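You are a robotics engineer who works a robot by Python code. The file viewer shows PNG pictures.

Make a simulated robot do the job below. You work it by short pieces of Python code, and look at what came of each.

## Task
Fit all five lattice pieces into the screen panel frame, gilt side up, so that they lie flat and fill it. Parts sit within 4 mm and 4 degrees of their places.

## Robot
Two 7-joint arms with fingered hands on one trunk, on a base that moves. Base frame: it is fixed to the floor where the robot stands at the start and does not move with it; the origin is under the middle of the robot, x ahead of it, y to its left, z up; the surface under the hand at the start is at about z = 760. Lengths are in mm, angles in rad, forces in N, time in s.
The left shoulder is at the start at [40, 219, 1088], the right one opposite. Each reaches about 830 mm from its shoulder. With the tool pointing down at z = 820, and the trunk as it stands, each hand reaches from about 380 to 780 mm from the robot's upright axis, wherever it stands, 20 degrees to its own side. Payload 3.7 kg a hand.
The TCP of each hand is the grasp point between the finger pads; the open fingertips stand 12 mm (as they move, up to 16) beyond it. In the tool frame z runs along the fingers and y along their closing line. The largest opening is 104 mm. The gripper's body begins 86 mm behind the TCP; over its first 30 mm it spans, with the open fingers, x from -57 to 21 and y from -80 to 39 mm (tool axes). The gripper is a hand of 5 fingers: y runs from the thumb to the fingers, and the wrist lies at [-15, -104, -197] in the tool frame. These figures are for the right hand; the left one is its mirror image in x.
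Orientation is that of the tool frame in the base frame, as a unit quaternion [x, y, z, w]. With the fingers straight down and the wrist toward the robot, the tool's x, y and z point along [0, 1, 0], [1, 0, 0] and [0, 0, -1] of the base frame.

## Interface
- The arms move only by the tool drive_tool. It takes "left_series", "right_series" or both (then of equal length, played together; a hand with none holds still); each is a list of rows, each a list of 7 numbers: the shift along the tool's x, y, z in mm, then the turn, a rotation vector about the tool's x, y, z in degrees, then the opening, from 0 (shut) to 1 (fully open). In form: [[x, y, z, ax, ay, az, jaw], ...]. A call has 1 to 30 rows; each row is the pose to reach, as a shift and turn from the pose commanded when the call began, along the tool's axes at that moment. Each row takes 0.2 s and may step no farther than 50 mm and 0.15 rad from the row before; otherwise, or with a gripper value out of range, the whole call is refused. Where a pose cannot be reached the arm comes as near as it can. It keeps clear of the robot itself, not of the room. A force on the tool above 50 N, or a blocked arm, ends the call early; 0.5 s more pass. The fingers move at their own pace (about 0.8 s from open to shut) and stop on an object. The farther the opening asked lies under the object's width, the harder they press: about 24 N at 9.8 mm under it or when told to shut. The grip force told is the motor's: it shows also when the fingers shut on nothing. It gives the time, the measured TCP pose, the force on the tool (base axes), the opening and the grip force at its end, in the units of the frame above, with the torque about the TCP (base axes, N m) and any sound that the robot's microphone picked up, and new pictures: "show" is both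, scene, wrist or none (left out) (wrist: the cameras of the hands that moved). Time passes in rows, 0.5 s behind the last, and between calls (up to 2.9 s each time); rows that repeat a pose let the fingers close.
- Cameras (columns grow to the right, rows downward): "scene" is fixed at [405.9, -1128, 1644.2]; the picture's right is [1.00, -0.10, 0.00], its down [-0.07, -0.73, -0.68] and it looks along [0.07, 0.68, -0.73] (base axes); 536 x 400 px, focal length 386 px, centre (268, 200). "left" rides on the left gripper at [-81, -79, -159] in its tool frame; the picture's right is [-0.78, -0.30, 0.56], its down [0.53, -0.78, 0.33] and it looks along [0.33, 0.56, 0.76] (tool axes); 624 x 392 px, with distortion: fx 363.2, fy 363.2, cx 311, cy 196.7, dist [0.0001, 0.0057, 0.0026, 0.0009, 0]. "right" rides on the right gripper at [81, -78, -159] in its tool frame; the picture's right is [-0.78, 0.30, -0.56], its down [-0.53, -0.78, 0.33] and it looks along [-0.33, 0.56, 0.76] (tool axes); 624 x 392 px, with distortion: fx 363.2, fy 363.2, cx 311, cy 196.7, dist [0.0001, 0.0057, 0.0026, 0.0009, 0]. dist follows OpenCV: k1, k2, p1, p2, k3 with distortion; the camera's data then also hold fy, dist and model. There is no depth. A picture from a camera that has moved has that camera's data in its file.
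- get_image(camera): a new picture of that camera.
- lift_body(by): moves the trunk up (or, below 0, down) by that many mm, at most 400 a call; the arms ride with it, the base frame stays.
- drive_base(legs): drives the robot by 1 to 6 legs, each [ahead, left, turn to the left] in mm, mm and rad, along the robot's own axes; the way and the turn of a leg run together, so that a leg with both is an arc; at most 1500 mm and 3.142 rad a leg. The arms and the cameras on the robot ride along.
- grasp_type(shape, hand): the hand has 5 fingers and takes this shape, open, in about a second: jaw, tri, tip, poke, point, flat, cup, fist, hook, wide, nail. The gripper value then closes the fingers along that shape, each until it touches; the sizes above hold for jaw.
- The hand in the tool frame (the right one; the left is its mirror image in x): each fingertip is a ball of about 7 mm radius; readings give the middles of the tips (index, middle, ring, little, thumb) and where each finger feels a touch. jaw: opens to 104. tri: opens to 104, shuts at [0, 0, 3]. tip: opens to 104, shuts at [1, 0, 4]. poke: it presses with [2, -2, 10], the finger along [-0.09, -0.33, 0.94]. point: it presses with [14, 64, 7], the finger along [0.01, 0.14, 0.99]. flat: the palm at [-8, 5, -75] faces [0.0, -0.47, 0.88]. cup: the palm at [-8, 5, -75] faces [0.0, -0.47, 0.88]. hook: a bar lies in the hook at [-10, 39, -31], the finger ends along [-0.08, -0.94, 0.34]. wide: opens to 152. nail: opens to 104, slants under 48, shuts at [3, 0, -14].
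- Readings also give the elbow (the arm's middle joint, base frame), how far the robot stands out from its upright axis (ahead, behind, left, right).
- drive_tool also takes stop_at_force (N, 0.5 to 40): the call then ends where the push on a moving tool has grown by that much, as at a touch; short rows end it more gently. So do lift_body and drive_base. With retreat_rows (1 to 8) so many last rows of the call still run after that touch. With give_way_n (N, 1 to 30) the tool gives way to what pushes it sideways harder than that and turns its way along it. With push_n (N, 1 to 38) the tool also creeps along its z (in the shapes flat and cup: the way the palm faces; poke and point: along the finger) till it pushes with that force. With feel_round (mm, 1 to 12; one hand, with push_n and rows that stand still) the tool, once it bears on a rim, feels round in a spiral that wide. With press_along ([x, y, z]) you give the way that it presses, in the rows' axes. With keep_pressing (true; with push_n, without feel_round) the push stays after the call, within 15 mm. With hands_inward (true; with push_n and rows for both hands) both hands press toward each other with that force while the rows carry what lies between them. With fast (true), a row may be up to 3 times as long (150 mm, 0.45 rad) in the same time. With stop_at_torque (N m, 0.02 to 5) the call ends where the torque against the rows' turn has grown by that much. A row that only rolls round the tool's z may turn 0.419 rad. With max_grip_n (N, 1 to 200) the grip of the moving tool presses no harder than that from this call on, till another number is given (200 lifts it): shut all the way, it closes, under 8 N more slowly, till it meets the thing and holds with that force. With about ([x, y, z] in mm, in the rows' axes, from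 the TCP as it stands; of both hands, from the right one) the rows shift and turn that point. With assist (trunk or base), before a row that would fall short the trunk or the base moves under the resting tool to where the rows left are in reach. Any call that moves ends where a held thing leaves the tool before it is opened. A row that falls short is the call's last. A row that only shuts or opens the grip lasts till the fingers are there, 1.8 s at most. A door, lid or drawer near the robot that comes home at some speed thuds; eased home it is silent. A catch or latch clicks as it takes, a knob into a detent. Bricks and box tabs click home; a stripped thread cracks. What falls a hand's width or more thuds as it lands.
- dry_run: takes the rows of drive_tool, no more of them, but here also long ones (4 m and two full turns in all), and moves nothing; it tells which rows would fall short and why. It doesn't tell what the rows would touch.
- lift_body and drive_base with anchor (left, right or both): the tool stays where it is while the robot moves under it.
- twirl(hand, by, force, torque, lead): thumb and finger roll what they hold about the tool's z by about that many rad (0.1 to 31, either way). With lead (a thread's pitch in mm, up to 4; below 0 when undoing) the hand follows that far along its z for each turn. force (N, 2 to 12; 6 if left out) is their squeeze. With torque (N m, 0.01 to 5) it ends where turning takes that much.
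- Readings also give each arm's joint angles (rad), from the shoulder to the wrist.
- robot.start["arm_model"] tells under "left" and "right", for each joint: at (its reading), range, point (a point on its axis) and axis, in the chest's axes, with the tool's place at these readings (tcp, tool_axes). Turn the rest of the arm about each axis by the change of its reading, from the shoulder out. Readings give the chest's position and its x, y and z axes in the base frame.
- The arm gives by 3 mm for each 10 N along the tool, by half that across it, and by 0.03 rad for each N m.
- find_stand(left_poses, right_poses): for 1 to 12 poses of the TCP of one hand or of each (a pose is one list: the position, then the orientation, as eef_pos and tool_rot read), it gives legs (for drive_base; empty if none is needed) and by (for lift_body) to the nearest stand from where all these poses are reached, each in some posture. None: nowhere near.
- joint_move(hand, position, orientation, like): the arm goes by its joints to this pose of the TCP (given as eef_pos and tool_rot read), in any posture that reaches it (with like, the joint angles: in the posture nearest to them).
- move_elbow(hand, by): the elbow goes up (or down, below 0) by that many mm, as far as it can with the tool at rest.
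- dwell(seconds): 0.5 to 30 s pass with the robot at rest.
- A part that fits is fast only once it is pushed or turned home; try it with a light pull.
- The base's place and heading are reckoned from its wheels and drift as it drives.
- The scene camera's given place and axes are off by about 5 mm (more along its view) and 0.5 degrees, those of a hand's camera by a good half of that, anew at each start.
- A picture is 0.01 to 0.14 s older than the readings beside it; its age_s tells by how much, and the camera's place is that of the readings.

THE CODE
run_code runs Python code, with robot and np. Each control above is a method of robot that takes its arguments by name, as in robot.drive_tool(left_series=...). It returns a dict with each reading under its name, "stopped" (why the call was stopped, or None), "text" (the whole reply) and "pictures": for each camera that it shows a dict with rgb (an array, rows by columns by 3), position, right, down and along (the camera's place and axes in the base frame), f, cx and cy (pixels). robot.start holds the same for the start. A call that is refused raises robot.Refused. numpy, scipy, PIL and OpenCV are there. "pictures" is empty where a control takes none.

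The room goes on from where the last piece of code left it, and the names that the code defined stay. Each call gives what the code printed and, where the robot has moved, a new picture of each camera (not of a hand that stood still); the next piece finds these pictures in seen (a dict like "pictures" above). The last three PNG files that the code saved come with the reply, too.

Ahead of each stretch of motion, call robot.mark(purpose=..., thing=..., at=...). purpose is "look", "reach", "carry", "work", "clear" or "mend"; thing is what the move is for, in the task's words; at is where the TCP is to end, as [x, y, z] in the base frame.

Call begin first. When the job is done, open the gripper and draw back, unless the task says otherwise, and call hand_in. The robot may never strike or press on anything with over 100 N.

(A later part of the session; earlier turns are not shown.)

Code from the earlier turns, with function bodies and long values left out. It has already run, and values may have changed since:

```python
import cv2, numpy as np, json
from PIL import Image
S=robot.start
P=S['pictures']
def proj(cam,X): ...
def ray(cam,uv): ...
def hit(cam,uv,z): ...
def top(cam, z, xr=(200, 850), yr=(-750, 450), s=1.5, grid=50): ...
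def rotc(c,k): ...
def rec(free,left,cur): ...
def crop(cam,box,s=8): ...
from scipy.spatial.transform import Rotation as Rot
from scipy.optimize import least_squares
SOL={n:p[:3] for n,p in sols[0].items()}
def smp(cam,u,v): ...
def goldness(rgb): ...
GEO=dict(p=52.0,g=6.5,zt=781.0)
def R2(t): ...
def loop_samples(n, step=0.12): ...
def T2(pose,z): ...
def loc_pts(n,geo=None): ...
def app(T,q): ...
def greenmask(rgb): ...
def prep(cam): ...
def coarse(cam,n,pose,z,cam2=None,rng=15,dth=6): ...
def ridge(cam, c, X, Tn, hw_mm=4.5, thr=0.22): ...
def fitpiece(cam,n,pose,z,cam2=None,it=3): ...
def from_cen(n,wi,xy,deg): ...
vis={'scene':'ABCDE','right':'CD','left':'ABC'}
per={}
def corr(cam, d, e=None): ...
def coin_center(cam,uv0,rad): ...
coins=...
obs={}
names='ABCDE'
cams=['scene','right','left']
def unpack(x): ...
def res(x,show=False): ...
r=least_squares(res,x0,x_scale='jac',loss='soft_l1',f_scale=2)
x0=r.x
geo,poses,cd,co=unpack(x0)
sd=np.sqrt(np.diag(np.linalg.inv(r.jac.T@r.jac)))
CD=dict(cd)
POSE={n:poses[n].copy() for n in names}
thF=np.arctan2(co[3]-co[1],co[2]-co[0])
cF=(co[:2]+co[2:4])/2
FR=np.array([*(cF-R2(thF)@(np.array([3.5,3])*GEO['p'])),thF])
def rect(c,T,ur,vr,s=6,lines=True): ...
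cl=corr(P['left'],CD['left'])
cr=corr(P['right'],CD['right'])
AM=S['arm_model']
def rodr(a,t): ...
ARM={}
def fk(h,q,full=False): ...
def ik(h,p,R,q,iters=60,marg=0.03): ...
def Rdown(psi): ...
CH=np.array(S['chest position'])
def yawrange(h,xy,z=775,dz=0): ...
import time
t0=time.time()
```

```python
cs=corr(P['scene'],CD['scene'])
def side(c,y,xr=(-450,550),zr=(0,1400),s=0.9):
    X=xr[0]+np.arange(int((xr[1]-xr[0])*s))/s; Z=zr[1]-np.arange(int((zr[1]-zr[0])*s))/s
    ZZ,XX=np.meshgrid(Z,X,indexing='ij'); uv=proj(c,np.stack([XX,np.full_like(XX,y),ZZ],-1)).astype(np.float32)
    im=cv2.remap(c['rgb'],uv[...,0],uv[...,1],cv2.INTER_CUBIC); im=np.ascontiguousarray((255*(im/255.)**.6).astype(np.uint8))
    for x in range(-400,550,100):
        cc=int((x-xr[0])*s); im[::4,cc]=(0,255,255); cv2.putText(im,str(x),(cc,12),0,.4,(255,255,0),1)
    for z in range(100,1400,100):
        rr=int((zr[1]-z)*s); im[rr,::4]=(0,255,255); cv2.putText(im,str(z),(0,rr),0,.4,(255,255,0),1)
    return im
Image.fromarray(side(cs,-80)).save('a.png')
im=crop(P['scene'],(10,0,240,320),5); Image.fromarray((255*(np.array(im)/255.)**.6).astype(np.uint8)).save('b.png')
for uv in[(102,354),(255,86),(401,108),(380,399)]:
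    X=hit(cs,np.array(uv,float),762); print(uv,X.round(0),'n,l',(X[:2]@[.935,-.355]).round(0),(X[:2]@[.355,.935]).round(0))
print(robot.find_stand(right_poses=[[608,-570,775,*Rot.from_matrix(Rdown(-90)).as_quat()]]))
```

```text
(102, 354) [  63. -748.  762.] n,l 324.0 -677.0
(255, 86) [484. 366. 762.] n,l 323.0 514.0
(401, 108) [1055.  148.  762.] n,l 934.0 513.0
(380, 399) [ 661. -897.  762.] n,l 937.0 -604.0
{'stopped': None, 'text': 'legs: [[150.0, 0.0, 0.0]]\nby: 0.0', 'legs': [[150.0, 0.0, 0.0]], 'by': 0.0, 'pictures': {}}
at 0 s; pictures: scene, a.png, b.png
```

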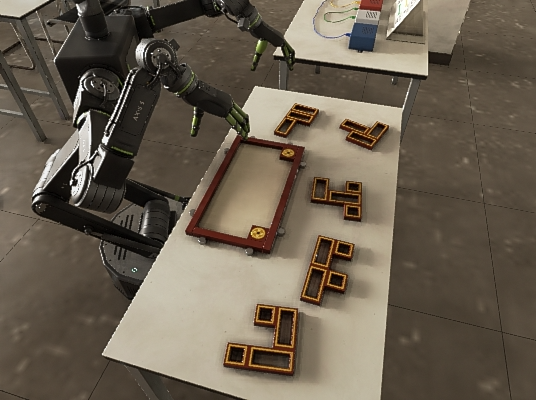

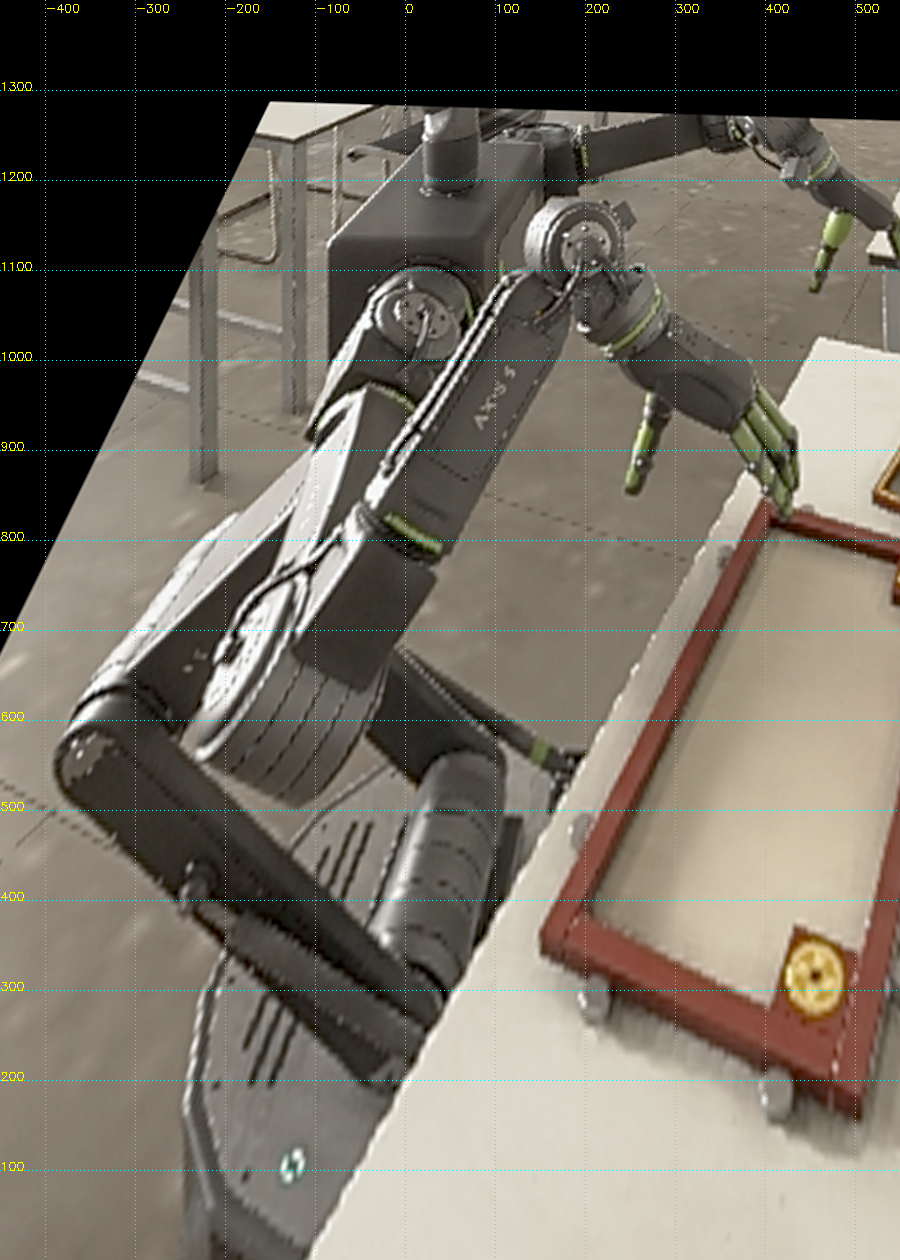

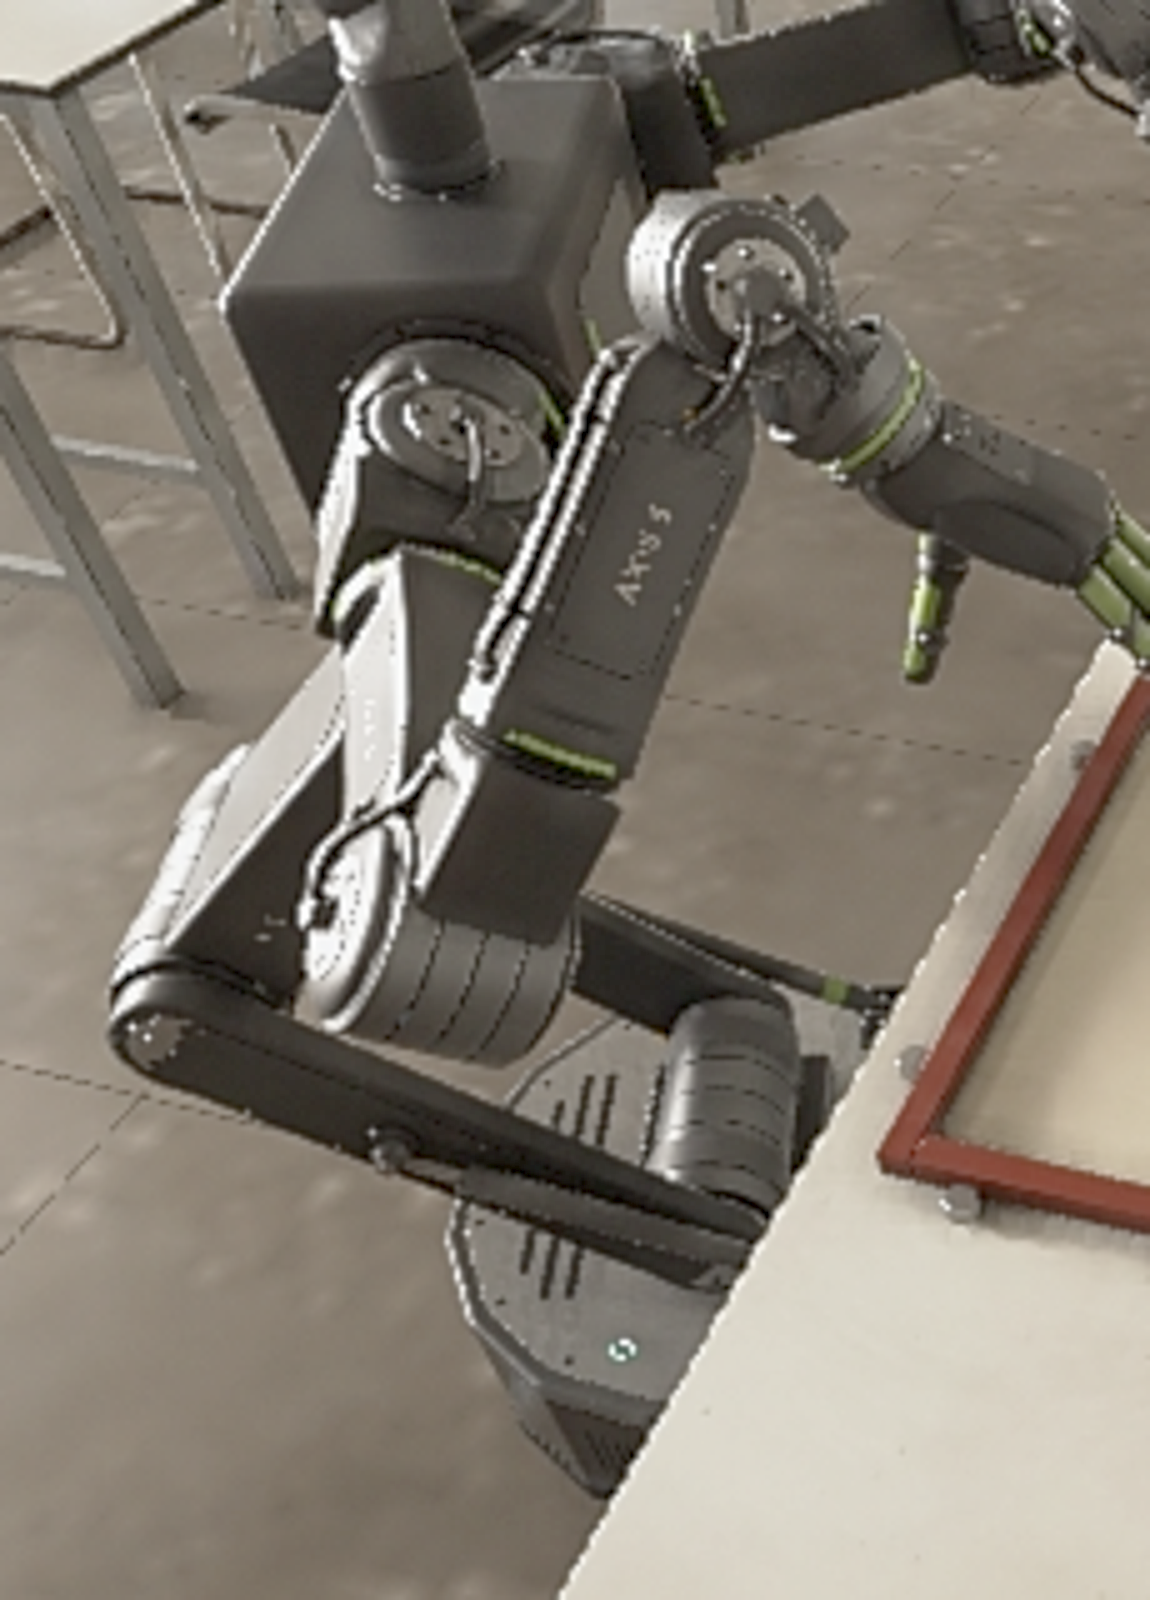

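```python
np.set_printoptions(suppress=True,precision=3,linewidth=160)
for h in ARM:
    p,R,ps,axs=fk(h,np.zeros(7),True); print(h,p,'\n',R,'\n',np.hstack([ps,axs]))
t0=time.time()
r=robot.dry_run(right_series=[[0,100,250,0,0,0,1],[100,100,300,0,0,-90,1],[150,60,300,0,0,-170,1]]); print(time.time()-t0,r)
t0=time.time()
r=robot.dry_run(right_series=[[0,100,250,0,0,0,1],[100,100,300,0,0,90,1],[150,60,300,0,0,170,1]]); print(time.time()-t0,r)
```

```text
left [   4.437  204.702 -830.148] 
 [[-0.     0.799 -0.601]
 [ 1.    -0.001 -0.001]
 [-0.002 -0.601 -0.799]] 
 [[  38.5    152.6      0.4      0.      -1.       0.002]
 [  38.424  221.1      0.289    1.       0.       0.001]
 [  38.576  220.985  -94.919   -0.001    0.002    1.   ]
 [  58.969  220.551 -316.924    0.      -1.       0.002]
 [  39.115  220.414 -410.572   -0.001    0.002    1.   ]
 [  39.406  220.081 -609.755    0.      -1.       0.002]
 [  39.483  219.983 -664.796   -0.001    0.002    1.   ]]
right [   4.391 -203.589 -829.577] 
 [[ 0.     0.799 -0.601]
 [ 1.    -0.001 -0.001]
 [-0.002 -0.601 -0.799]] 
 [[  38.5   -148.6      0.9      0.      -1.       0.002]
 [  38.48  -217.1      1.011   -1.      -0.      -0.001]
 [  38.65  -217.238  -94.203    0.001   -0.002   -1.   ]
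 [  58.935 -217.657 -316.254   -0.      -1.       0.002]
 [  39.094 -217.865 -410.015    0.001   -0.002   -1.   ]
 [  39.365 -218.247 -609.117    0.      -1.       0.002]
 [  39.45  -218.329 -664.158    0.001   -0.002   -1.   ]]
0.2011711597442627 {'stopped': None, 'text': 'every row is in reach\nright fingertips at the last pose, as now bent (base frame): [[356.0, -225.0, 785.0], [358.0, -208.0, 784.0], [361.0, -192.0, 788.0], [366.0, -177.0, 807.0], [472.0, -240.0, 786.0]]', 'every row is in reach': '', 'right fingertips at the last pose, as now bent (base frame)': [[356.0, -225.0, 785.0], [358.0, -208.0, 784.0], [361.0, -192.0, 788.0], [366.0, -177.0, 807.0], [472.0, -240.0, 786.0]], 'pictures': {}}
0.5719742774963379 {'stopped': None, 'text': 'right hand would fall short: row 3 (row 3: joint 3, 7 at its end (1 is at the shoulder); short by 40.0 mm and 0.838 rad; another posture of the arm reaches the last pose; with assist the robot looks for a place from which the rows are in reach)\nright fingertips at the last pose, as now bent (base frame): [[358.0, -245.0, 785.0], [354.0, -229.0, 784.0], [351.0, -212.0, 788.0], [351.0, -197.0, 807.0], [472.0, -219.0, 786.0]]', 'right hand would fall short': 'row 3 (row 3: joint 3, 7 at its end (1 is at the shoulder); short by 40.0 mm and 0.838 rad; another posture of the arm reaches the last pose; with assist the robot looks for a place from which the rows are in reach)', 'right fingertips at the last pose, as now bent (base frame)': [[358.0, -245.0, 785.0], [354.0, -229.0, 784.0], [351.0, -212.0, 788.0], [351.0, -197.0, 807.0], [472.0, -219.0, 786.0]], 'pictures': {}}
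at 0 s; pictures: scene
```

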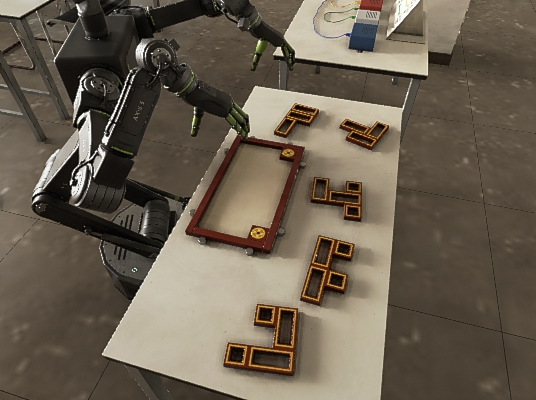

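```python
import warnings; warnings.filterwarnings('ignore')
Z0={h:fk(h,np.zeros(7),True) for h in ARM}
SW=np.radians(np.arange(-180,180,6.))
def ikall(h,p,R):
    # p,R in chest frame. returns q (n,7), elbow (n,3), margin(n), current wrist branch only
    s=1 if h=='left' else -1; p0,R0,ps,_=Z0[h]; Sh=ps[1]; E0=ps[3]-Sh; W0=ps[5]-Sh; E0=E0*[1,0,1]; W0=W0*[1,0,1]
    W=p-R@R0.T@(p0-ps[5])-Sh; d=np.linalg.norm(W)
    a=np.linalg.norm(E0); b=np.linalg.norm(W0-E0)
    if d>a+b-2: return None
    ang=np.arccos(np.clip((d*d-a*a-b*b)/(2*a*b),-1,1))
    q4=ang+np.arctan2(E0[0],-E0[2])-np.arctan2((W0-E0)[0],-(W0-E0)[2])
    R4=rodr(np.array([0,-1.,0]),q4); Wl=E0+R4@(W0-E0)
    u=W/d; v=Wl/np.linalg.norm(Wl); ax=np.cross(v,u); Rr=rodr(ax/np.linalg.norm(ax),np.arccos(np.clip(u@v,-1,1)))
    Rs=Rot.from_rotvec(SW[:,None]*u)*Rot.from_matrix(Rr)
    e=Rs.as_euler('YXZ'); wrap=lambda x:(x+np.pi)%(2*np.pi)-np.pi
    e2=np.stack([wrap(e[:,0]+np.pi),wrap(np.pi-e[:,1]),wrap(e[:,2]+np.pi)],1)
    Rw=(Rs*Rot.from_matrix(R4)).inv()*Rot.from_matrix(R@R0.T)
    w=Rw.as_euler('ZYZ')
    if h=='left': w=np.stack([wrap(w[:,0]+np.pi),-w[:,1],wrap(w[:,2]+np.pi)],1)
    el=Rs.apply(E0)+Sh
    q=np.vstack([np.column_stack([-ee[:,0],s*ee[:,1],s*ee[:,2],np.full(len(SW),q4),s*w[:,0],-w[:,1],s*w[:,2]]) for ee in(e,e2)])
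    el=np.vstack([el,el]); rg=ARM[h]['rng']
    mg=np.minimum(q-rg[:,0],rg[:,1]-q); mg[:,3]=np.minimum(mg[:,3],(q4-0.35)); mg=mg.min(1)
    Wc=W+Sh
    mg=np.minimum(mg,(np.maximum(s*el[:,1]-215,el[:,0]-190))/100)   # elbow clear of chest
    mg=np.minimum(mg,(el[:,2]-Wc[2]+90)/100)
    mg=np.minimum(mg,(max(Wc[0]-210,abs(Wc[1])-290))/100)
    return q,el,mg
def best(h,p,R):
    r=ikall(h,p,R)
    if r is None: return -1,None,None
    j=r[2].argmax(); return r[2][j],r[0][j],r[1][j]
for h in ARM:
    p,R=fk(h,ARM[h]['q0']); q,el,mg=ikall(h,p,R); j=np.abs(q-ARM[h]['q0']).sum(1).argmin(); print(q[j],ARM[h]['q0'],mg[j],best(h,p,R))
def target(n):
    k,dx,dy=SOL[n]; o=FR[:2]+R2(FR[2])@(np.array([dx,dy])*GEO['p']); return np.array([o[0],o[1],FR[2]+k*np.pi/2])
# grasp options: (u,v in cells), direction of tool y in piece frame (deg)
OPT={'A':[((.5,.33),0),((.5,.33),180),((1.5,.1),0),((1.5,.1),180)],
     'B':[((1.0,1.5),90),((1.0,1.5),270),((1.5,1.1),0),((1.5,1.1),180)],
     'C':[((.9,.5),90),((.9,.5),270),((1,1.1),0),((1,1.1),180)],
     'D':[((1.1,.4),90),((1.1,.4),270),((1.5,.1),0),((1.5,.1),180)],
     'E':[((1.0,1.6),90),((1.0,1.6),270),((1.6,1.15),0),((1.6,1.15),180)]}
def gpose(pose,opt):
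    xy=pose[:2]+R2(pose[2])@(np.array(opt[0])*GEO['p']); return xy,np.degrees(pose[2])+opt[1]
def inchest(stand,xy,z,psi):
    x,y,hd,dz=stand; l=R2(-np.radians(hd))@(np.array(xy)-[x,y]); return np.array([l[0],l[1],z-dz])-CH,Rdown(psi-hd)
def evalstand(stand,show=False):
    tot={}
    for n in names:
        bb=[]
        for h in ARM:
            for o in OPT[n]:
                xy,ps=gpose(POSE[n],o); m1=best(h,*inchest(stand,xy,774,ps))[0]
                if m1<0: continue
                xy2,ps2=gpose(target(n),o); m2=min(best(h,*inchest(stand,xy2,z,ps2))[0] for z in(778,830))
                bb.append((round(min(m1,m2),2),h,o,round(m1,2),round(m2,2),round((ps+180)%360-180),round((ps2+180)%360-180)))
        bb.sort(reverse=True); tot[n]=bb[0][0] if bb else -1
        if show: print(n,*[b for b in bb if b[0]>-0.05],sep='\n   ')
    return tot
nv=np.array([.935,-.355]); lv=np.array([.355,.935])
t0=time.time(); out=[]
for n0 in(100,140,180):
  for l0 in(-180,-120,-60,0,60):
    for hd in(-35,-20,-5,10):
      for dz in(-100,0):
        xy=n0*nv+l0*lv; t=evalstand((xy[0],xy[1],hd,dz)); out.append((min(t.values()),n0,l0,hd,dz,[float(v) for v in t.values()]))
out.sort(reverse=True); print(time.time()-t0,*out[:25],sep='\n')
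```

```text
[ 1.731  0.251 -1.268  1.603 -2.041  1.738 -1.901] [ 1.729  0.249 -1.267  1.603 -2.044  1.74  -1.9  ] -0.08955240704442019 (np.float64(0.659173134160733), array([ 2.177,  0.258, -1.843,  1.603, -1.621,  1.29 , -1.782]), array([297.86 , 282.822, 173.291]))
[ 1.026  1.402 -0.161  2.108  1.547 -1.842  0.578] [ 1.01   1.386 -0.137  2.108  1.537 -1.858  0.578] -1.209227969893831 (np.float64(0.40532290809529536), array([ 0.522,  2.114, -0.112,  2.108,  1.947, -1.105,  0.448]), array([ -24.626, -489.924,  151.544]))
8.195472955703735
(np.float64(0.38), 180, 60, -35, 0, [0.41, 0.46, 0.46, 0.38, 0.41])
(np.float64(0.36), 180, 60, -35, -100, [0.36, 0.37, 0.38, 0.37, 0.4])
(np.float64(0.35), 180, 60, -20, 0, [0.45, 0.35, 0.36, 0.48, 0.58])
(np.float64(0.31), 140, 0, -35, 0, [0.31, 0.53, 0.44, 0.33, 0.35])
(np.float64(0.31), 140, -60, -35, 0, [0.36, 0.53, 0.43, 0.31, 0.34])
(np.float64(0.3), 180, 60, -20, -100, [0.34, 0.35, 0.3, 0.39, 0.49])
(np.float64(0.3), 180, 0, -20, 0, [0.4, 0.49, 0.3, 0.45, 0.51])
(np.float64(0.28), 180, -120, -5, -100, [0.28, 0.32, 0.33, 0.42, 0.46])
(np.float64(0.28), 140, -60, -20, -100, [0.28, 0.37, 0.29, 0.35, 0.47])
(np.float64(0.27), 140, -120, -20, -100, [0.33, 0.35, 0.27, 0.31, 0.42])
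(np.float64(0.26), 180, 0, -20, -100, [0.38, 0.45, 0.26, 0.37, 0.47])
(np.float64(0.25), 180, -60, -5, 0, [0.31, 0.25, 0.27, 0.55, 0.63])
(np.float64(0.25), 180, -60, -5, -100, [0.33, 0.3, 0.25, 0.41, 0.54])
(np.float64(0.24), 180, -60, -20, 0, [0.24, 0.53, 0.42, 0.5, 0.49])
(np.float64(0.24), 180, -60, -35, 0, [0.24, 0.55, 0.44, 0.41, 0.35])
(np.float64(0.23), 140, 60, -20, -100, [0.23, 0.27, 0.27, 0.43, 0.44])
(np.float64(0.23), 140, -180, -20, -100, [0.37, 0.3, 0.3, 0.29, 0.23])
(np.float64(0.22), 180, 0, -35, 0, [0.22, 0.5, 0.49, 0.4, 0.53])
(np.float64(0.22), 180, -180, -20, 0, [0.22, 0.43, 0.5, 0.48, 0.22])
(np.float64(0.22), 140, 0, -35, -100, [0.29, 0.42, 0.23, 0.22, 0.47])
(np.float64(0.22), 140, -60, -20, 0, [0.35, 0.45, 0.22, 0.46, 0.61])
(np.float64(0.21), 180, -60, -20, -100, [0.21, 0.44, 0.26, 0.36, 0.44])
(np.float64(0.21), 180, -120, -20, 0, [0.21, 0.49, 0.36, 0.49, 0.4])
(np.float64(0.21), 180, -120, -20, -100, [0.21, 0.4, 0.32, 0.35, 0.37])
(np.float64(0.21), 180, -180, -20, -100, [0.22, 0.33, 0.5, 0.35, 0.21])
at 0 s; pictures: none, as the robot has not moved
```

```python
for n0,l0,hd,dz in[(150,-40,-21,0),(150,-30,-30,0),(165,-20,-21,0)]:
    xy=n0*nv+l0*lv; print('STAND',n0,l0,hd,dz,xy)
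    evalstand((xy[0],xy[1],hd,dz),True)
```

```text
STAND 150 -40 -21 0 [126.05 -90.65]
A
   (np.float64(0.36), 'left', ((1.5, 0.1), 0), np.float64(0.79), np.float64(0.36), -120, -111)
   (np.float64(0.28), 'left', ((0.5, 0.33), 0), np.float64(0.7), np.float64(0.28), -120, -111)
   (np.float64(0.13), 'left', ((0.5, 0.33), 180), np.float64(0.38), np.float64(0.13), 60, 69)
   (np.float64(0.01), 'left', ((1.5, 0.1), 180), np.float64(0.33), np.float64(0.01), 60, 69)
B
   (np.float64(0.47), 'left', ((1.5, 1.1), 180), np.float64(0.58), np.float64(0.47), 50, 159)
   (np.float64(0.36), 'left', ((1.0, 1.5), 90), np.float64(0.36), np.float64(0.38), -40, 69)
C
   (np.float64(0.2), 'left', ((0.9, 0.5), 90), np.float64(0.55), np.float64(0.2), -15, -111)
   (np.float64(0.06), 'right', ((0.9, 0.5), 90), np.float64(0.71), np.float64(0.06), -15, -111)
   (np.float64(0.02), 'left', ((1, 1.1), 0), np.float64(0.11), np.float64(0.02), -105, 159)
D
   (np.float64(0.45), 'right', ((1.5, 0.1), 0), np.float64(0.45), np.float64(0.63), -113, 69)
   (np.float64(0.45), 'right', ((1.1, 0.4), 90), np.float64(1.02), np.float64(0.45), -23, 159)
E
   (np.float64(0.54), 'right', ((1.6, 1.15), 0), np.float64(0.65), np.float64(0.54), -102, 69)
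   (np.float64(0.36), 'right', ((1.0, 1.6), 90), np.float64(0.89), np.float64(0.36), -12, 159)
STAND 150 -30 -30 0 [129.6 -81.3]
A
   (np.float64(0.27), 'left', ((1.5, 0.1), 0), np.float64(0.77), np.float64(0.27), -120, -111)
   (np.float64(0.23), 'left', ((0.5, 0.33), 180), np.float64(0.33), np.float64(0.23), 60, 69)
   (np.float64(0.18), 'left', ((0.5, 0.33), 0), np.float64(0.73), np.float64(0.18), -120, -111)
   (np.float64(0.11), 'left', ((1.5, 0.1), 180), np.float64(0.26), np.float64(0.11), 60, 69)
B
   (np.float64(0.54), 'left', ((1.5, 1.1), 180), np.float64(0.57), np.float64(0.54), 50, 159)
   (np.float64(0.37), 'left', ((1.0, 1.5), 90), np.float64(0.44), np.float64(0.37), -40, 69)
C
   (np.float64(0.44), 'left', ((0.9, 0.5), 90), np.float64(0.59), np.float64(0.44), -15, -111)
   (np.float64(0.21), 'left', ((1, 1.1), 0), np.float64(0.51), np.float64(0.21), -105, 159)
D
   (np.float64(0.39), 'right', ((1.1, 0.4), 90), np.float64(0.81), np.float64(0.39), -23, 159)
   (np.float64(0.07), 'right', ((1.5, 0.1), 0), np.float64(0.07), np.float64(0.78), -113, 69)
E
   (np.float64(0.52), 'right', ((1.6, 1.15), 0), np.float64(0.7), np.float64(0.52), -102, 69)
   (np.float64(0.21), 'right', ((1.0, 1.6), 90), np.float64(0.68), np.float64(0.21), -12, 159)
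STAND 165 -20 -21 0 [147.175 -77.275]
A
   (np.float64(0.37), 'left', ((1.5, 0.1), 0), np.float64(0.79), np.float64(0.37), -120, -111)
   (np.float64(0.27), 'left', ((0.5, 0.33), 0), np.float64(0.75), np.float64(0.27), -120, -111)
   (np.float64(0.08), 'left', ((0.5, 0.33), 180), np.float64(0.32), np.float64(0.08), 60, 69)
B
   (np.float64(0.5), 'left', ((1.5, 1.1), 180), np.float64(0.57), np.float64(0.5), 50, 159)
   (np.float64(0.3), 'left', ((1.0, 1.5), 90), np.float64(0.3), np.float64(0.34), -40, 69)
C
   (np.float64(0.28), 'left', ((0.9, 0.5), 90), np.float64(0.51), np.float64(0.28), -15, -111)
   (np.float64(0.09), 'right', ((0.9, 0.5), 90), np.float64(0.78), np.float64(0.09), -15, -111)
   (np.float64(-0.04), 'left', ((1, 1.1), 0), np.float64(0.27), np.float64(-0.04), -105, 159)
D
   (np.float64(0.45), 'right', ((1.5, 0.1), 0), np.float64(0.45), np.float64(0.57), -113, 69)
   (np.float64(0.45), 'right', ((1.1, 0.4), 90), np.float64(1.07), np.float64(0.45), -23, 159)
   (np.float64(-0.0), 'right', ((1.5, 0.1), 180), np.float64(0.02), np.float64(-0.0), 67, -111)
E
   (np.float64(0.44), 'right', ((1.6, 1.15), 0), np.float64(0.67), np.float64(0.44), -102, 69)
   (np.float64(0.43), 'right', ((1.0, 1.6), 90), np.float64(0.88), np.float64(0.43), -12, 159)
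at 0 s; pictures: none, as the robot has not moved
```

```python
OPT={'A':[((.5,.33),0),((.5,.33),180),((1.5,.12),180)],
     'B':[((.94,1.5),90),((1.5,1.1),0),((1.5,1.1),180)],
     'C':[((.9,.5),270),((1.39,1.15),0),((1.39,1.15),180),((.61,1.15),0),((.61,1.15),180)],
     'D':[((1.07,.39),90),((.95,.39),270)],
     'E':[((.95,1.61),90),((1.05,1.61),270),((1.61,1.2),0),((1.61,1.15),180)]}
t0=time.time(); out=[]
for n0 in(130,160,190):
  for l0 in(-150,-100,-50,0,50):
    for hd in(-40,-30,-20,-10,0):
      for dz in(-70,0,60):
        xy=n0*nv+l0*lv; t=evalstand((xy[0],xy[1],hd,dz)); out.append((float(min(t.values())),n0,l0,hd,dz,[float(v) for v in t.values()]))
out.sort(reverse=True); print(time.time()-t0,*out[:16],sep='\n')
for o in out[:3]+[o for o in out if o[1]==160][:2]:
    _,n0,l0,hd,dz,_=o
    xy=n0*nv+l0*lv; print('STAND',n0,l0,hd,dz,xy); evalstand((xy[0],xy[1],hd,dz),True)
```

```text
12.34902310371399
(0.37, 190, 50, -20, 60, [0.42, 0.37, 0.41, 0.46, 0.58])
(0.35, 190, 50, -20, 0, [0.4, 0.4, 0.35, 0.44, 0.6])
(0.35, 160, 50, -20, 0, [0.44, 0.35, 0.37, 0.39, 0.54])
(0.33, 190, 50, -20, -70, [0.38, 0.4, 0.33, 0.34, 0.55])
(0.32, 160, -150, -20, 0, [0.36, 0.45, 0.37, 0.46, 0.32])
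(0.32, 160, -150, -20, -70, [0.37, 0.4, 0.41, 0.38, 0.32])
(0.31, 190, 0, -10, 0, [0.38, 0.31, 0.35, 0.5, 0.58])
(0.31, 190, 0, -10, -70, [0.31, 0.31, 0.31, 0.4, 0.56])
(0.31, 160, -100, -30, 60, [0.36, 0.53, 0.44, 0.38, 0.31])
(0.3, 190, 0, -20, 60, [0.33, 0.5, 0.3, 0.52, 0.52])
(0.3, 160, 50, -20, -70, [0.3, 0.35, 0.32, 0.34, 0.51])
(0.3, 160, -100, -30, 0, [0.38, 0.51, 0.45, 0.39, 0.3])
(0.3, 160, -100, -30, -70, [0.35, 0.43, 0.46, 0.32, 0.3])
(0.3, 130, -100, -30, 0, [0.38, 0.45, 0.41, 0.33, 0.3])
(0.29, 190, 0, -10, 60, [0.4, 0.29, 0.41, 0.52, 0.64])
(0.29, 190, -50, -10, 60, [0.34, 0.41, 0.29, 0.58, 0.55])
STAND 190 50 -20 60 [195.4 -20.7]
A
   (np.float64(0.42), 'left', ((0.5, 0.33), 0), np.float64(0.84), np.float64(0.42), -120, -111)
   (np.float64(0.06), 'right', ((1.5, 0.12), 180), np.float64(0.24), np.float64(0.06), 60, 69)
   (np.float64(0.06), 'right', ((0.5, 0.33), 180), np.float64(0.06), np.float64(0.06), 60, 69)
B
   (np.float64(0.37), 'left', ((1.5, 1.1), 180), np.float64(0.56), np.float64(0.37), 50, 159)
   (np.float64(0.17), 'left', ((0.94, 1.5), 90), np.float64(0.2), np.float64(0.17), -40, 69)
C
   (np.float64(0.41), 'right', ((1.39, 1.15), 0), np.float64(0.42), np.float64(0.41), -105, 159)
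   (np.float64(0.34), 'right', ((0.61, 1.15), 0), np.float64(0.34), np.float64(0.44), -105, 159)
D
   (np.float64(0.46), 'right', ((1.07, 0.39), 90), np.float64(1.05), np.float64(0.46), -23, 159)
E
   (np.float64(0.58), 'right', ((0.95, 1.61), 90), np.float64(0.58), np.float64(0.64), -12, 159)
   (np.float64(0.26), 'right', ((1.61, 1.2), 0), np.float64(0.74), np.float64(0.26), -102, 69)
STAND 190 50 -20 0 [195.4 -20.7]
A
   (np.float64(0.4), 'left', ((0.5, 0.33), 0), np.float64(0.74), np.float64(0.4), -120, -111)
   (np.float64(-0.02), 'right', ((1.5, 0.12), 180), np.float64(0.25), np.float64(-0.02), 60, 69)
   (np.float64(-0.03), 'right', ((0.5, 0.33), 180), np.float64(0.08), np.float64(-0.03), 60, 69)
B
   (np.float64(0.4), 'left', ((1.5, 1.1), 180), np.float64(0.52), np.float64(0.4), 50, 159)
   (np.float64(0.16), 'left', ((0.94, 1.5), 90), np.float64(0.16), np.float64(0.17), -40, 69)
C
   (np.float64(0.35), 'right', ((1.39, 1.15), 0), np.float64(0.39), np.float64(0.35), -105, 159)
   (np.float64(0.34), 'right', ((0.61, 1.15), 0), np.float64(0.34), np.float64(0.36), -105, 159)
D
   (np.float64(0.44), 'right', ((1.07, 0.39), 90), np.float64(1.01), np.float64(0.44), -23, 159)
E
   (np.float64(0.6), 'right', ((0.95, 1.61), 90), np.float64(0.7), np.float64(0.6), -12, 159)
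   (np.float64(0.19), 'right', ((1.61, 1.2), 0), np.float64(0.75), np.float64(0.19), -102, 69)
STAND 160 50 -20 0 [167.35 -10.05]
A
   (np.float64(0.44), 'left', ((0.5, 0.33), 0), np.float64(0.82), np.float64(0.44), -120, -111)
   (np.float64(0.07), 'right', ((1.5, 0.12), 180), np.float64(0.24), np.float64(0.07), 60, 69)
   (np.float64(0.05), 'right', ((0.5, 0.33), 180), np.float64(0.05), np.float64(0.08), 60, 69)
B
   (np.float64(0.35), 'left', ((1.5, 1.1), 180), np.float64(0.54), np.float64(0.35), 50, 159)
   (np.float64(0.18), 'left', ((0.94, 1.5), 90), np.float64(0.19), np.float64(0.18), -40, 69)
C
   (np.float64(0.37), 'right', ((1.39, 1.15), 0), np.float64(0.38), np.float64(0.37), -105, 159)
   (np.float64(0.24), 'right', ((0.61, 1.15), 0), np.float64(0.24), np.float64(0.4), -105, 159)
D
   (np.float64(0.39), 'right', ((1.07, 0.39), 90), np.float64(1.0), np.float64(0.39), -23, 159)
E
   (np.float64(0.54), 'right', ((0.95, 1.61), 90), np.float64(0.54), np.float64(0.6), -12, 159)
   (np.float64(0.29), 'right', ((1.61, 1.2), 0), np.float64(0.69), np.float64(0.29), -102, 69)
STAND 160 50 -20 0 [167.35 -10.05]
A
   (np.float64(0.44), 'left', ((0.5, 0.33), 0), np.float64(0.82), np.float64(0.44), -120, -111)
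   (np.float64(0.07), 'right', ((1.5, 0.12), 180), np.float64(0.24), np.float64(0.07), 60, 69)
   (np.float64(0.05), 'right', ((0.5, 0.33), 180), np.float64(0.05), np.float64(0.08), 60, 69)
B
   (np.float64(0.35), 'left', ((1.5, 1.1), 180), np.float64(0.54), np.float64(0.35), 50, 159)
   (np.float64(0.18), 'left', ((0.94, 1.5), 90), np.float64(0.19), np.float64(0.18), -40, 69)
C
   (np.float64(0.37), 'right', ((1.39, 1.15), 0), np.float64(0.38), np.float64(0.37), -105, 159)
   (np.float64(0.24), 'right', ((0.61, 1.15), 0), np.float64(0.24), np.float64(0.4), -105, 159)
D
   (np.float64(0.39), 'right', ((1.07, 0.39), 90), np.float64(1.0), np.float64(0.39), -23, 159)
E
   (np.float64(0.54), 'right', ((0.95, 1.61), 90), np.float64(0.54), np.float64(0.6), -12, 159)
   (np.float64(0.29), 'right', ((1.61, 1.2), 0), np.float64(0.69), np.float64(0.29), -102, 69)
STAND 160 -150 -20 0 [  96.35 -197.05]
A
   (np.float64(0.36), 'left', ((0.5, 0.33), 180), np.float64(0.51), np.float64(0.36), 60, 69)
   (np.float64(0.24), 'left', ((1.5, 0.12), 180), np.float64(0.44), np.float64(0.24), 60, 69)
   (np.float64(0.05), 'left', ((0.5, 0.33), 0), np.float64(0.51), np.float64(0.05), -120, -111)
B
   (np.float64(0.45), 'left', ((1.5, 1.1), 180), np.float64(0.52), np.float64(0.45), 50, 159)
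C
   (np.float64(0.37), 'left', ((0.61, 1.15), 0), np.float64(0.39), np.float64(0.37), -105, 159)
   (np.float64(0.33), 'left', ((1.39, 1.15), 0), np.float64(0.33), np.float64(0.4), -105, 159)
D
   (np.float64(0.46), 'right', ((1.07, 0.39), 90), np.float64(0.93), np.float64(0.46), -23, 159)
E
   (np.float64(0.32), 'right', ((1.61, 1.2), 0), np.float64(0.52), np.float64(0.32), -102, 69)
   (np.float64(0.02), 'right', ((0.95, 1.61), 90), np.float64(0.9), np.float64(0.02), -12, 159)
at 0 s; pictures: none, as the robot has not moved
```

```python
import re
ST=dict(robot.start)   # latest readings
def pose_of(r,h): return np.array(r[h+'_eef_pos'],float),Rot.from_quat(r[h+'_tool_rot']).as_matrix()
def psi_of(R): return np.degrees(np.arctan2(R[1,1],R[0,1]))
def rowfrom(p0,R0,p,R,jaw): return [*map(float,R0.T@(p-p0)),*map(float,np.degrees(Rot.from_matrix(R0.T@R).as_rotvec())),float(jaw)]
def emu(h,stand,wps,psi0=0):
    # wps: world (x,y,z,psi unwrapped); stand relative to the start stand
    p0,R0=pose_of(ST,h); x,y,hd,dz=stand; rows=[]; prev=np.array([*p0,psi0]); own=[]
    for i,w in enumerate(wps):
        l=R2(-np.radians(hd))@(np.array(w[:2])-[x,y]); cur=np.array([l[0],l[1],w[2]-dz,w[3]-hd])
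        k=int(max(1,np.ceil(abs(cur[3]-prev[3])/70)))
        for s in np.linspace(0,1,k+1)[1:]:
            c=prev+(cur-prev)*s; rows.append(rowfrom(p0,R0,c[:3],Rdown(c[3]),.3)); own.append(i)
        prev=cur
    try: t=robot.dry_run(**{h+'_series':rows})['text'].split('\n')[0]
    except robot.Refused as e: t='REF '+str(e)
    return t,own
def job(n,o,ps_pick,turn):
    xy,ps=gpose(POSE[n],o); ps=ps+360*round((ps_pick-ps)/360); xy2,ps2=gpose(target(n),o); ps2=ps2+360*round((ps+turn-ps2)/360)
    return [[*xy,830,ps],[*xy,774,ps],[*xy,840,ps],[*xy2,840,ps2],[*xy2,778,ps2],[*xy2,850,ps2]]
JOBS={'E1r':('right','E',((.95,1.61),90),-12,172),'E2r':('right','E',((1.61,1.2),0),-102,172),
      'Dr':('right','D',((1.07,.39),90),-23,180),
      'C1r':('right','C',((1.39,1.15),180),75,-96),'C2r':('right','C',((1.39,1.15),0),-105,264),'C3l':('left','C',((1.39,1.15),0),-105,-96),
      'Ctl':('left','C',((.9,.5),90),-15,-96),'Ctr':('right','C',((.9,.5),90),-15,-96),
      'B1l':('left','B',((.94,1.5),90),-40,109),'B2l':('left','B',((1.5,1.1),180),50,109),'B3l':('left','B',((1.5,1.1),180),50,-251),
      'A1l':('left','A',((.5,.33),0),-120,9),'A2l':('left','A',((.5,.33),180),60,9)}
t0=time.time()
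for n0,l0,hd,dz in[(170,30,-20,0),(165,-40,-20,0),(180,-20,-10,0),(160,-120,-25,0)]:
    xy=n0*nv+l0*lv; print('STAND',n0,l0,hd,dz)
    for k,(h,n,o,a,b) in JOBS.items():
        t,own=emu(h,(xy[0],xy[1],hd,dz),job(n,o,a,b)); print('  ',k,own if 'short' in t else '',t[:170].replace(' hand would fall short',''))
print(time.time()-t0)
```

```text
STAND 170 30 -20 0
   E1r  every row is in reach
   E2r  every row is in reach
   Dr  every row is in reach
   C1r [0, 0, 1, 2, 3, 3, 4, 5] right: row 6, 7, 8 (row 6: joint 4 at its end (1 is at the shoulder); short by 86.0 mm and 0.401 rad; the last pose is in reach with the trunk moved
   C2r [0, 0, 1, 2, 3, 3, 3, 3, 4, 5] right: row 2, 3, 4, 5 (row 2: the arm would meet the other arm; short by 46.0 mm and 0.157 rad; another posture of the arm reaches the last pose; wi
   C3l [0, 0, 1, 2, 3, 3, 4, 5] left: row 2, 3, 4, 5, 6, 7, 8 (row 2: joint 7 at its end (1 is at the shoulder); short by 92.0 mm and 0.541 rad; no clear posture reaches the last p
   Ctl  every row is in reach
   Ctr [0, 1, 2, 3, 3, 4, 5] right: row 5, 6, 7 (row 5: joint 6, 7 at its end (1 is at the shoulder); short by 43.0 mm and 0.244 rad; another posture of the arm reaches the last
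   B1l [0, 1, 2, 3, 3, 4, 5] left: row 1, 2, 3 (row 1: joint 7 at its end (1 is at the shoulder); short by 4.0 mm and 0.0 rad; another posture of the arm reaches the last pose; 
   B2l  every row is in reach
   B3l [0, 0, 1, 2, 3, 3, 3, 3, 4, 5] left: row 6, 7, 8 (row 6: joint 7 at its end (1 is at the shoulder); short by 5.0 mm and 0.052 rad; another posture of the arm reaches the last pose
   A1l [0, 0, 1, 2, 3, 4, 5] left: row 2, 3, 4, 5 (row 2: joint 7 at its end (1 is at the shoulder); short by 201.0 mm and 0.873 rad; another posture of the arm reaches the last
   A2l [0, 0, 1, 2, 3, 4, 5] left: row 5, 6, 7 (row 5: joint 2, 6 at its end (1 is at the shoulder); short by 15.0 mm and 0.0 rad; no clear posture reaches the last pose from he
STAND 165 -40 -20 0
   E1r  every row is in reach
   E2r  every row is in reach
   Dr  every row is in reach
   C1r [0, 0, 1, 2, 3, 3, 4, 5] right: row 6, 7, 8 (row 6: joint 4 at its end (1 is at the shoulder); short by 87.0 mm and 0.401 rad; the last pose is in reach with the trunk moved
   C2r [0, 0, 1, 2, 3, 3, 3, 3, 4, 5] right: row 2, 3, 4, 5 (row 2: the arm would meet the other arm; short by 146.0 mm and 0.454 rad; another posture of the arm reaches the last pose; w
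   C3l [0, 0, 1, 2, 3, 3, 4, 5] left: row 2, 3, 4, 5, 6, 7, 8 (row 2: joint 7 at its end (1 is at the shoulder); short by 89.0 mm and 0.576 rad; another posture of the arm reaches 
   Ctl  every row is in reach
   Ctr [0, 1, 2, 3, 3, 4, 5] right: row 1, 3, 4, 5, 6, 7 (row 1: the arm would meet the other arm; short by 7.0 mm and 0.0 rad; another posture of the arm reaches the last pose;
   B1l [0, 1, 2, 3, 3, 4, 5] left: row 1, 2, 3 (row 1: joint 7 at its end (1 is at the shoulder); short by 51.0 mm and 0.035 rad; another posture of the arm reaches the last pos
   B2l  every row is in reach
   B3l [0, 0, 1, 2, 3, 3, 3, 3, 4, 5] left: row 6, 7, 8 (row 6: joint 7 at its end (1 is at the shoulder); short by 21.0 mm and 0.244 rad; another posture of the arm reaches the last pos
   A1l [0, 0, 1, 2, 3, 4, 5] left: row 1, 2, 3, 4, 5 (row 1: joint 7 at its end (1 is at the shoulder); short by 12.0 mm and 0.052 rad; another posture of the arm reaches the la
   A2l  every row is in reach
STAND 180 -20 -10 0
   E1r  every row is in reach
   E2r [0, 0, 1, 2, 3, 3, 3, 4, 5] right: row 6, 7, 8, 9 (row 6: joint 4 at its end (1 is at the shoulder); short by 160.0 mm and 0.698 rad; another posture of the arm reaches the las
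   Dr  every row is in reach
   C1r [0, 0, 1, 2, 3, 3, 4, 5] right: row 6, 7, 8 (row 6: joint 4 at its end (1 is at the shoulder); short by 129.0 mm and 0.611 rad; the last pose is in reach with the trunk move
   C2r  every row is in reach
   C3l [0, 0, 1, 2, 3, 3, 4, 5] left: row 2, 3, 4, 5, 6, 7, 8 (row 2: joint 7 at its end (1 is at the shoulder); short by 107.0 mm and 0.663 rad; no clear posture reaches the last 
   Ctl  every row is in reach
   Ctr [0, 1, 2, 3, 3, 4, 5] right: row 5, 6, 7 (row 5: joint 6, 7 at its end (1 is at the shoulder); short by 80.0 mm and 0.454 rad; another posture of the arm reaches the last
   B1l [0, 1, 2, 3, 3, 4, 5] left: row 1, 2, 3 (row 1: joint 7 at its end (1 is at the shoulder); short by 44.0 mm and 0.07 rad; another posture of the arm reaches the last pose
   B2l  every row is in reach
   B3l [0, 1, 2, 3, 3, 3, 3, 4, 5] left: row 5, 6, 7 (row 5: joint 7 at its end (1 is at the shoulder); short by 20.0 mm and 0.227 rad; another posture of the arm reaches the last pos
   A1l [0, 0, 1, 2, 3, 4, 5] left: row 1, 2, 3, 4, 5 (row 1: joint 7 at its end (1 is at the shoulder); short by 8.0 mm and 0.087 rad; another posture of the arm reaches the las
   A2l [0, 1, 2, 3, 4, 5] left: row 4, 5, 6 (row 4: joint 2, 6 at its end (1 is at the shoulder); short by 19.0 mm and 0.0 rad; no clear posture reaches the last pose from he
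STAND 160 -120 -25 0
   E1r [0, 1, 2, 3, 3, 3, 4, 5] right: row 6, 7, 8 (row 6: joint 2, 6, 7 at its end (1 is at the shoulder); short by 80.0 mm and 1.99 rad; another posture of the arm reaches the la
   E2r  every row is in reach
   Dr [0, 1, 2, 3, 3, 3, 4, 5] right: row 6, 7, 8 (row 6: the arm would meet the robot's body; short by 19.0 mm and 1.082 rad; the last pose is in reach with the trunk moved by 50
   C1r [0, 0, 1, 2, 3, 3, 4, 5] right: row 2, 3, 4, 5, 6, 7, 8 (row 2: the arm would meet the other arm; short by 75.0 mm and 0.209 rad; the last pose is in reach with the trunk mo
   C2r [0, 0, 1, 2, 3, 3, 3, 3, 4, 5] right: row 2, 3, 4, 5, 6, 8, 9, 10 (row 2: the arm would meet the other arm; short by 232.0 mm and 0.559 rad; another posture of the arm reaches the
   C3l [0, 0, 1, 2, 3, 3, 4, 5] left: row 2, 3, 4, 5, 6, 7, 8 (row 2: joint 7 at its end (1 is at the shoulder); short by 98.0 mm and 0.559 rad; another posture of the arm reaches 
   Ctl  every row is in reach
   Ctr [0, 1, 2, 3, 3, 4, 5] right: row 1, 2, 3, 4, 5, 6, 7 (row 1: the arm would meet the other arm; short by 148.0 mm and 0.052 rad; another posture of the arm reaches the las
   B1l [0, 1, 2, 3, 3, 4, 5] left: row 1, 2, 3, 4 (row 1: joint 7 at its end (1 is at the shoulder); short by 107.0 mm and 0.052 rad; another posture of the arm reaches the last
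   B2l [0, 0, 1, 2, 3, 3, 4, 5] left: row 6, 7, 8 (row 6: joint 3, 7 at its end (1 is at the shoulder); short by 77.0 mm and 2.234 rad; another posture of the arm reaches the last 
   B3l [0, 0, 1, 2, 3, 3, 3, 3, 4, 5] left: row 6, 7, 8, 9, 10 (row 6: joint 7 at its end (1 is at the shoulder); short by 39.0 mm and 0.454 rad; another posture of the arm reaches the l
   A1l [0, 0, 1, 2, 3, 4, 5] left: row 1, 2, 3, 4, 5 (row 1: joint 7 at its end (1 is at the shoulder); short by 29.0 mm and 0.087 rad; another posture of the arm reaches the la
   A2l  every row is in reach
29.267053365707397
at 0 s; pictures: scene
```

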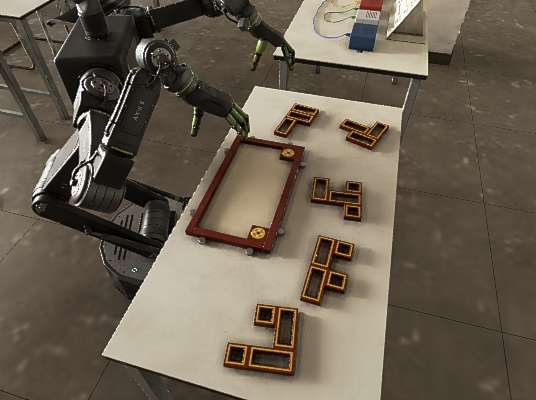

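```python
def emurows(h,stand,wps,psi0=0):
    p0,R0=pose_of(ST,h); x,y,hd,dz=stand; rows=[]; prev=np.array([*p0,psi0]); own=[]
    for i,w in enumerate(wps):
        l=R2(-np.radians(hd))@(np.array(w[:2])-[x,y]); cur=np.array([l[0],l[1],w[2]-dz,w[3]-hd])
        k=int(max(1,np.ceil(abs(cur[3]-prev[3])/95)))
        for s in np.linspace(0,1,k+1)[1:]:
            c=prev+(cur-prev)*s; rows.append(rowfrom(p0,R0,c[:3],Rdown(c[3]),.3)); own.append(i)
        prev=cur
    return rows,own
def emu2(h,stand,wps,park):
    rows,own=emurows(h,stand,wps); o='left' if h=='right' else 'right'
    pr,_=emurows(o,stand,[park]); pr=(pr+[pr[-1]]*30)[:len(rows)]
    try: t=robot.dry_run(**{h+'_series':rows,o+'_series':pr})['text']
    except robot.Refused as e: return 'REF '+str(e)
    if t.startswith('every'): return 'ok'
    t=[l for l in t.split('\n') if 'short' in l]
    return ' | '.join(re.sub(r' \(1 is at the shoulder\)| hand would fall short','',l)[:95] for l in t)+str(own)
JOBS['B2l']=('left','B',((1.5,.94),180),50,109)
J=lambda k:job(*JOBS[k][1:])
parkL=[*J('B2l')[0][:2],900,20]; parkR=[*(520*nv-480*lv),900,-20]
t0=time.time()
for n0,l0,hd,dz in[(165,-40,-20,0),(165,-40,-20,50),(140,-40,-20,0),(140,-40,-20,40),(150,-70,-20,0),(150,-10,-20,0),(150,-40,-26,0),(150,-40,-14,0),(150,-70,-14,30),(125,-50,-20,0)]:
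    xy=n0*nv+l0*lv; st=(xy[0],xy[1],hd,dz); print('STAND',n0,l0,hd,dz)
    print('  R1',emu2('right',st,J('E1r')+J('Dr'),parkL))
    print('  L ',emu2('left',st,J('B2l')+J('A2l')+J('Ctl'),parkR))
print(time.time()-t0)
```

```text
STAND 165 -40 -20 0
  R1 ok
  L  ok
STAND 165 -40 -20 50
  R1 ok
  L  ok
STAND 140 -40 -20 0
  R1 ok
  L  ok
STAND 140 -40 -20 40
  R1 ok
  L  ok
STAND 150 -70 -20 0
  R1 ok
  L  ok
STAND 150 -10 -20 0
  R1 ok
  L  ok
STAND 150 -40 -26 0
  R1 right: row 5, 6, 7, 8, 13, 14, 15 (row 5: the arm would meet the robot's body; short by 116.0 m[0, 1, 2, 3, 3, 4, 5, 6, 6, 7, 8, 9, 9, 10, 11]
  L  left: row 5, 6, 7, 8 (row 5: joint 7 at its end; short by 72.0 mm and 2.007 rad; another postur[0, 1, 2, 3, 3, 4, 5, 6, 6, 7, 8, 9, 10, 11, 12, 13, 14, 15, 15, 16, 17]
STAND 150 -40 -14 0
  R1 ok
  L  left: row 19, 20, 21 (row 19: joint 7 at its end; short by 4.0 mm and 0.035 rad; another postur[0, 1, 2, 3, 3, 4, 5, 6, 6, 7, 8, 9, 10, 11, 12, 13, 14, 15, 15, 16, 17]
STAND 150 -70 -14 30
  R1 ok
  L  left: row 19, 21 (row 19: joint 7 at its end; short by 3.0 mm and 0.017 rad; another posture of[0, 1, 2, 3, 3, 4, 5, 6, 6, 7, 8, 9, 10, 11, 12, 13, 14, 15, 15, 16, 17]
STAND 125 -50 -20 0
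  R1 ok
  L  left: row 19, 20, 21 (row 19: joint 7 at its end; short by 8.0 mm and 0.052 rad; another postur[0, 1, 2, 3, 3, 4, 5, 6, 6, 7, 8, 9, 10, 11, 12, 13, 14, 15, 15, 16, 17]
20.527939081192017
at 0 s; pictures: scene
```

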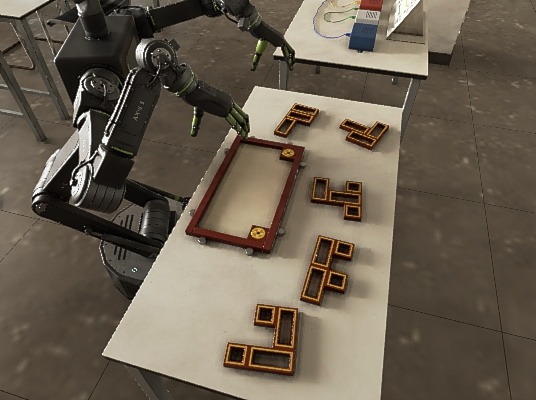

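```python
PICS=[dict(cam=k,pic=P[k],stand=0,tag='start',r=S) for k in P]
tx=152*nv-40*lv; th=np.radians(-19.5)
V=np.array([[np.sin(th)/th,-(1-np.cos(th))/th],[(1-np.cos(th))/th,np.sin(th)/th]]); a,l=np.linalg.solve(V,tx); print(tx,a,l)
pe=tx+R2(th)@np.array(S['right_eef_pos'][:2])
robot.mark(purpose='reach',thing='lattice pieces (stand at the table)',at=[float(pe[0]),float(pe[1]),1086.])
r=robot.drive_base(legs=[[float(a),float(l),float(th)]]); ST.update(r); print(r['text'])
```

```text
[127.92 -91.36] 142.22954849001465 -68.7083390639598
time: 2.1
left_eef_pos: [613.9, -270.4, 1043.2]
left_tool_rot: [0.816, 0.578, 0.0, -0.001]
left_ft_force: [0.3, 0.3, -0.5]
left_moment: [-0.02, 0.0, -0.01]
left_finger_gap: 103.8
left_finger_force: 0.1
left_shape: jaw
left_fingertips: [[-5.7, 58.3, 3.6], [11.1, 58.5, 4.0], [28.2, 60.6, -0.9], [43.5, 56.1, -17.8], [0.6, -59.3, 2.4]]
left_joint angles: [1.728, 0.248, -1.267, 1.602, -2.044, 1.74, -1.901]
left_elbow: [545.8, 56.0, 1140.9]
right_eef_pos: [335.1, -567.4, 1086.6]
right_tool_rot: [0.816, 0.578, 0.0, -0.001]
right_ft_force: [0.5, 0.0, 0.9]
right_moment: [0.0, -0.05, 0.0]
right_finger_gap: 103.5
right_finger_force: 0.1
right_shape: jaw
right_fingertips: [[5.8, 57.5, 2.2], [-11.0, 60.0, 3.7], [-28.1, 59.1, -0.1], [-42.7, 58.1, -18.9], [-0.1, -58.8, 2.1]]
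right_joint angles: [1.012, 1.386, -0.138, 2.108, 1.539, -1.861, 0.579]
right_elbow: [47.1, -626.0, 1070.4]
trunk travel left (down, up): [-325.0, 146.0]
robot x, y, heading: [127.6, -89.4, -0.334]
stands out: [594.0, 387.0, 343.0, 604.0]
chest position: [127.5, -93.9, 1086.9]
chest axes: [[0.9433, -0.3319, -0.0014], [0.3319, 0.9433, 0.0019], [0.0007, -0.0022, 1.0]]
at 2 s; pictures: scene, right, left
```

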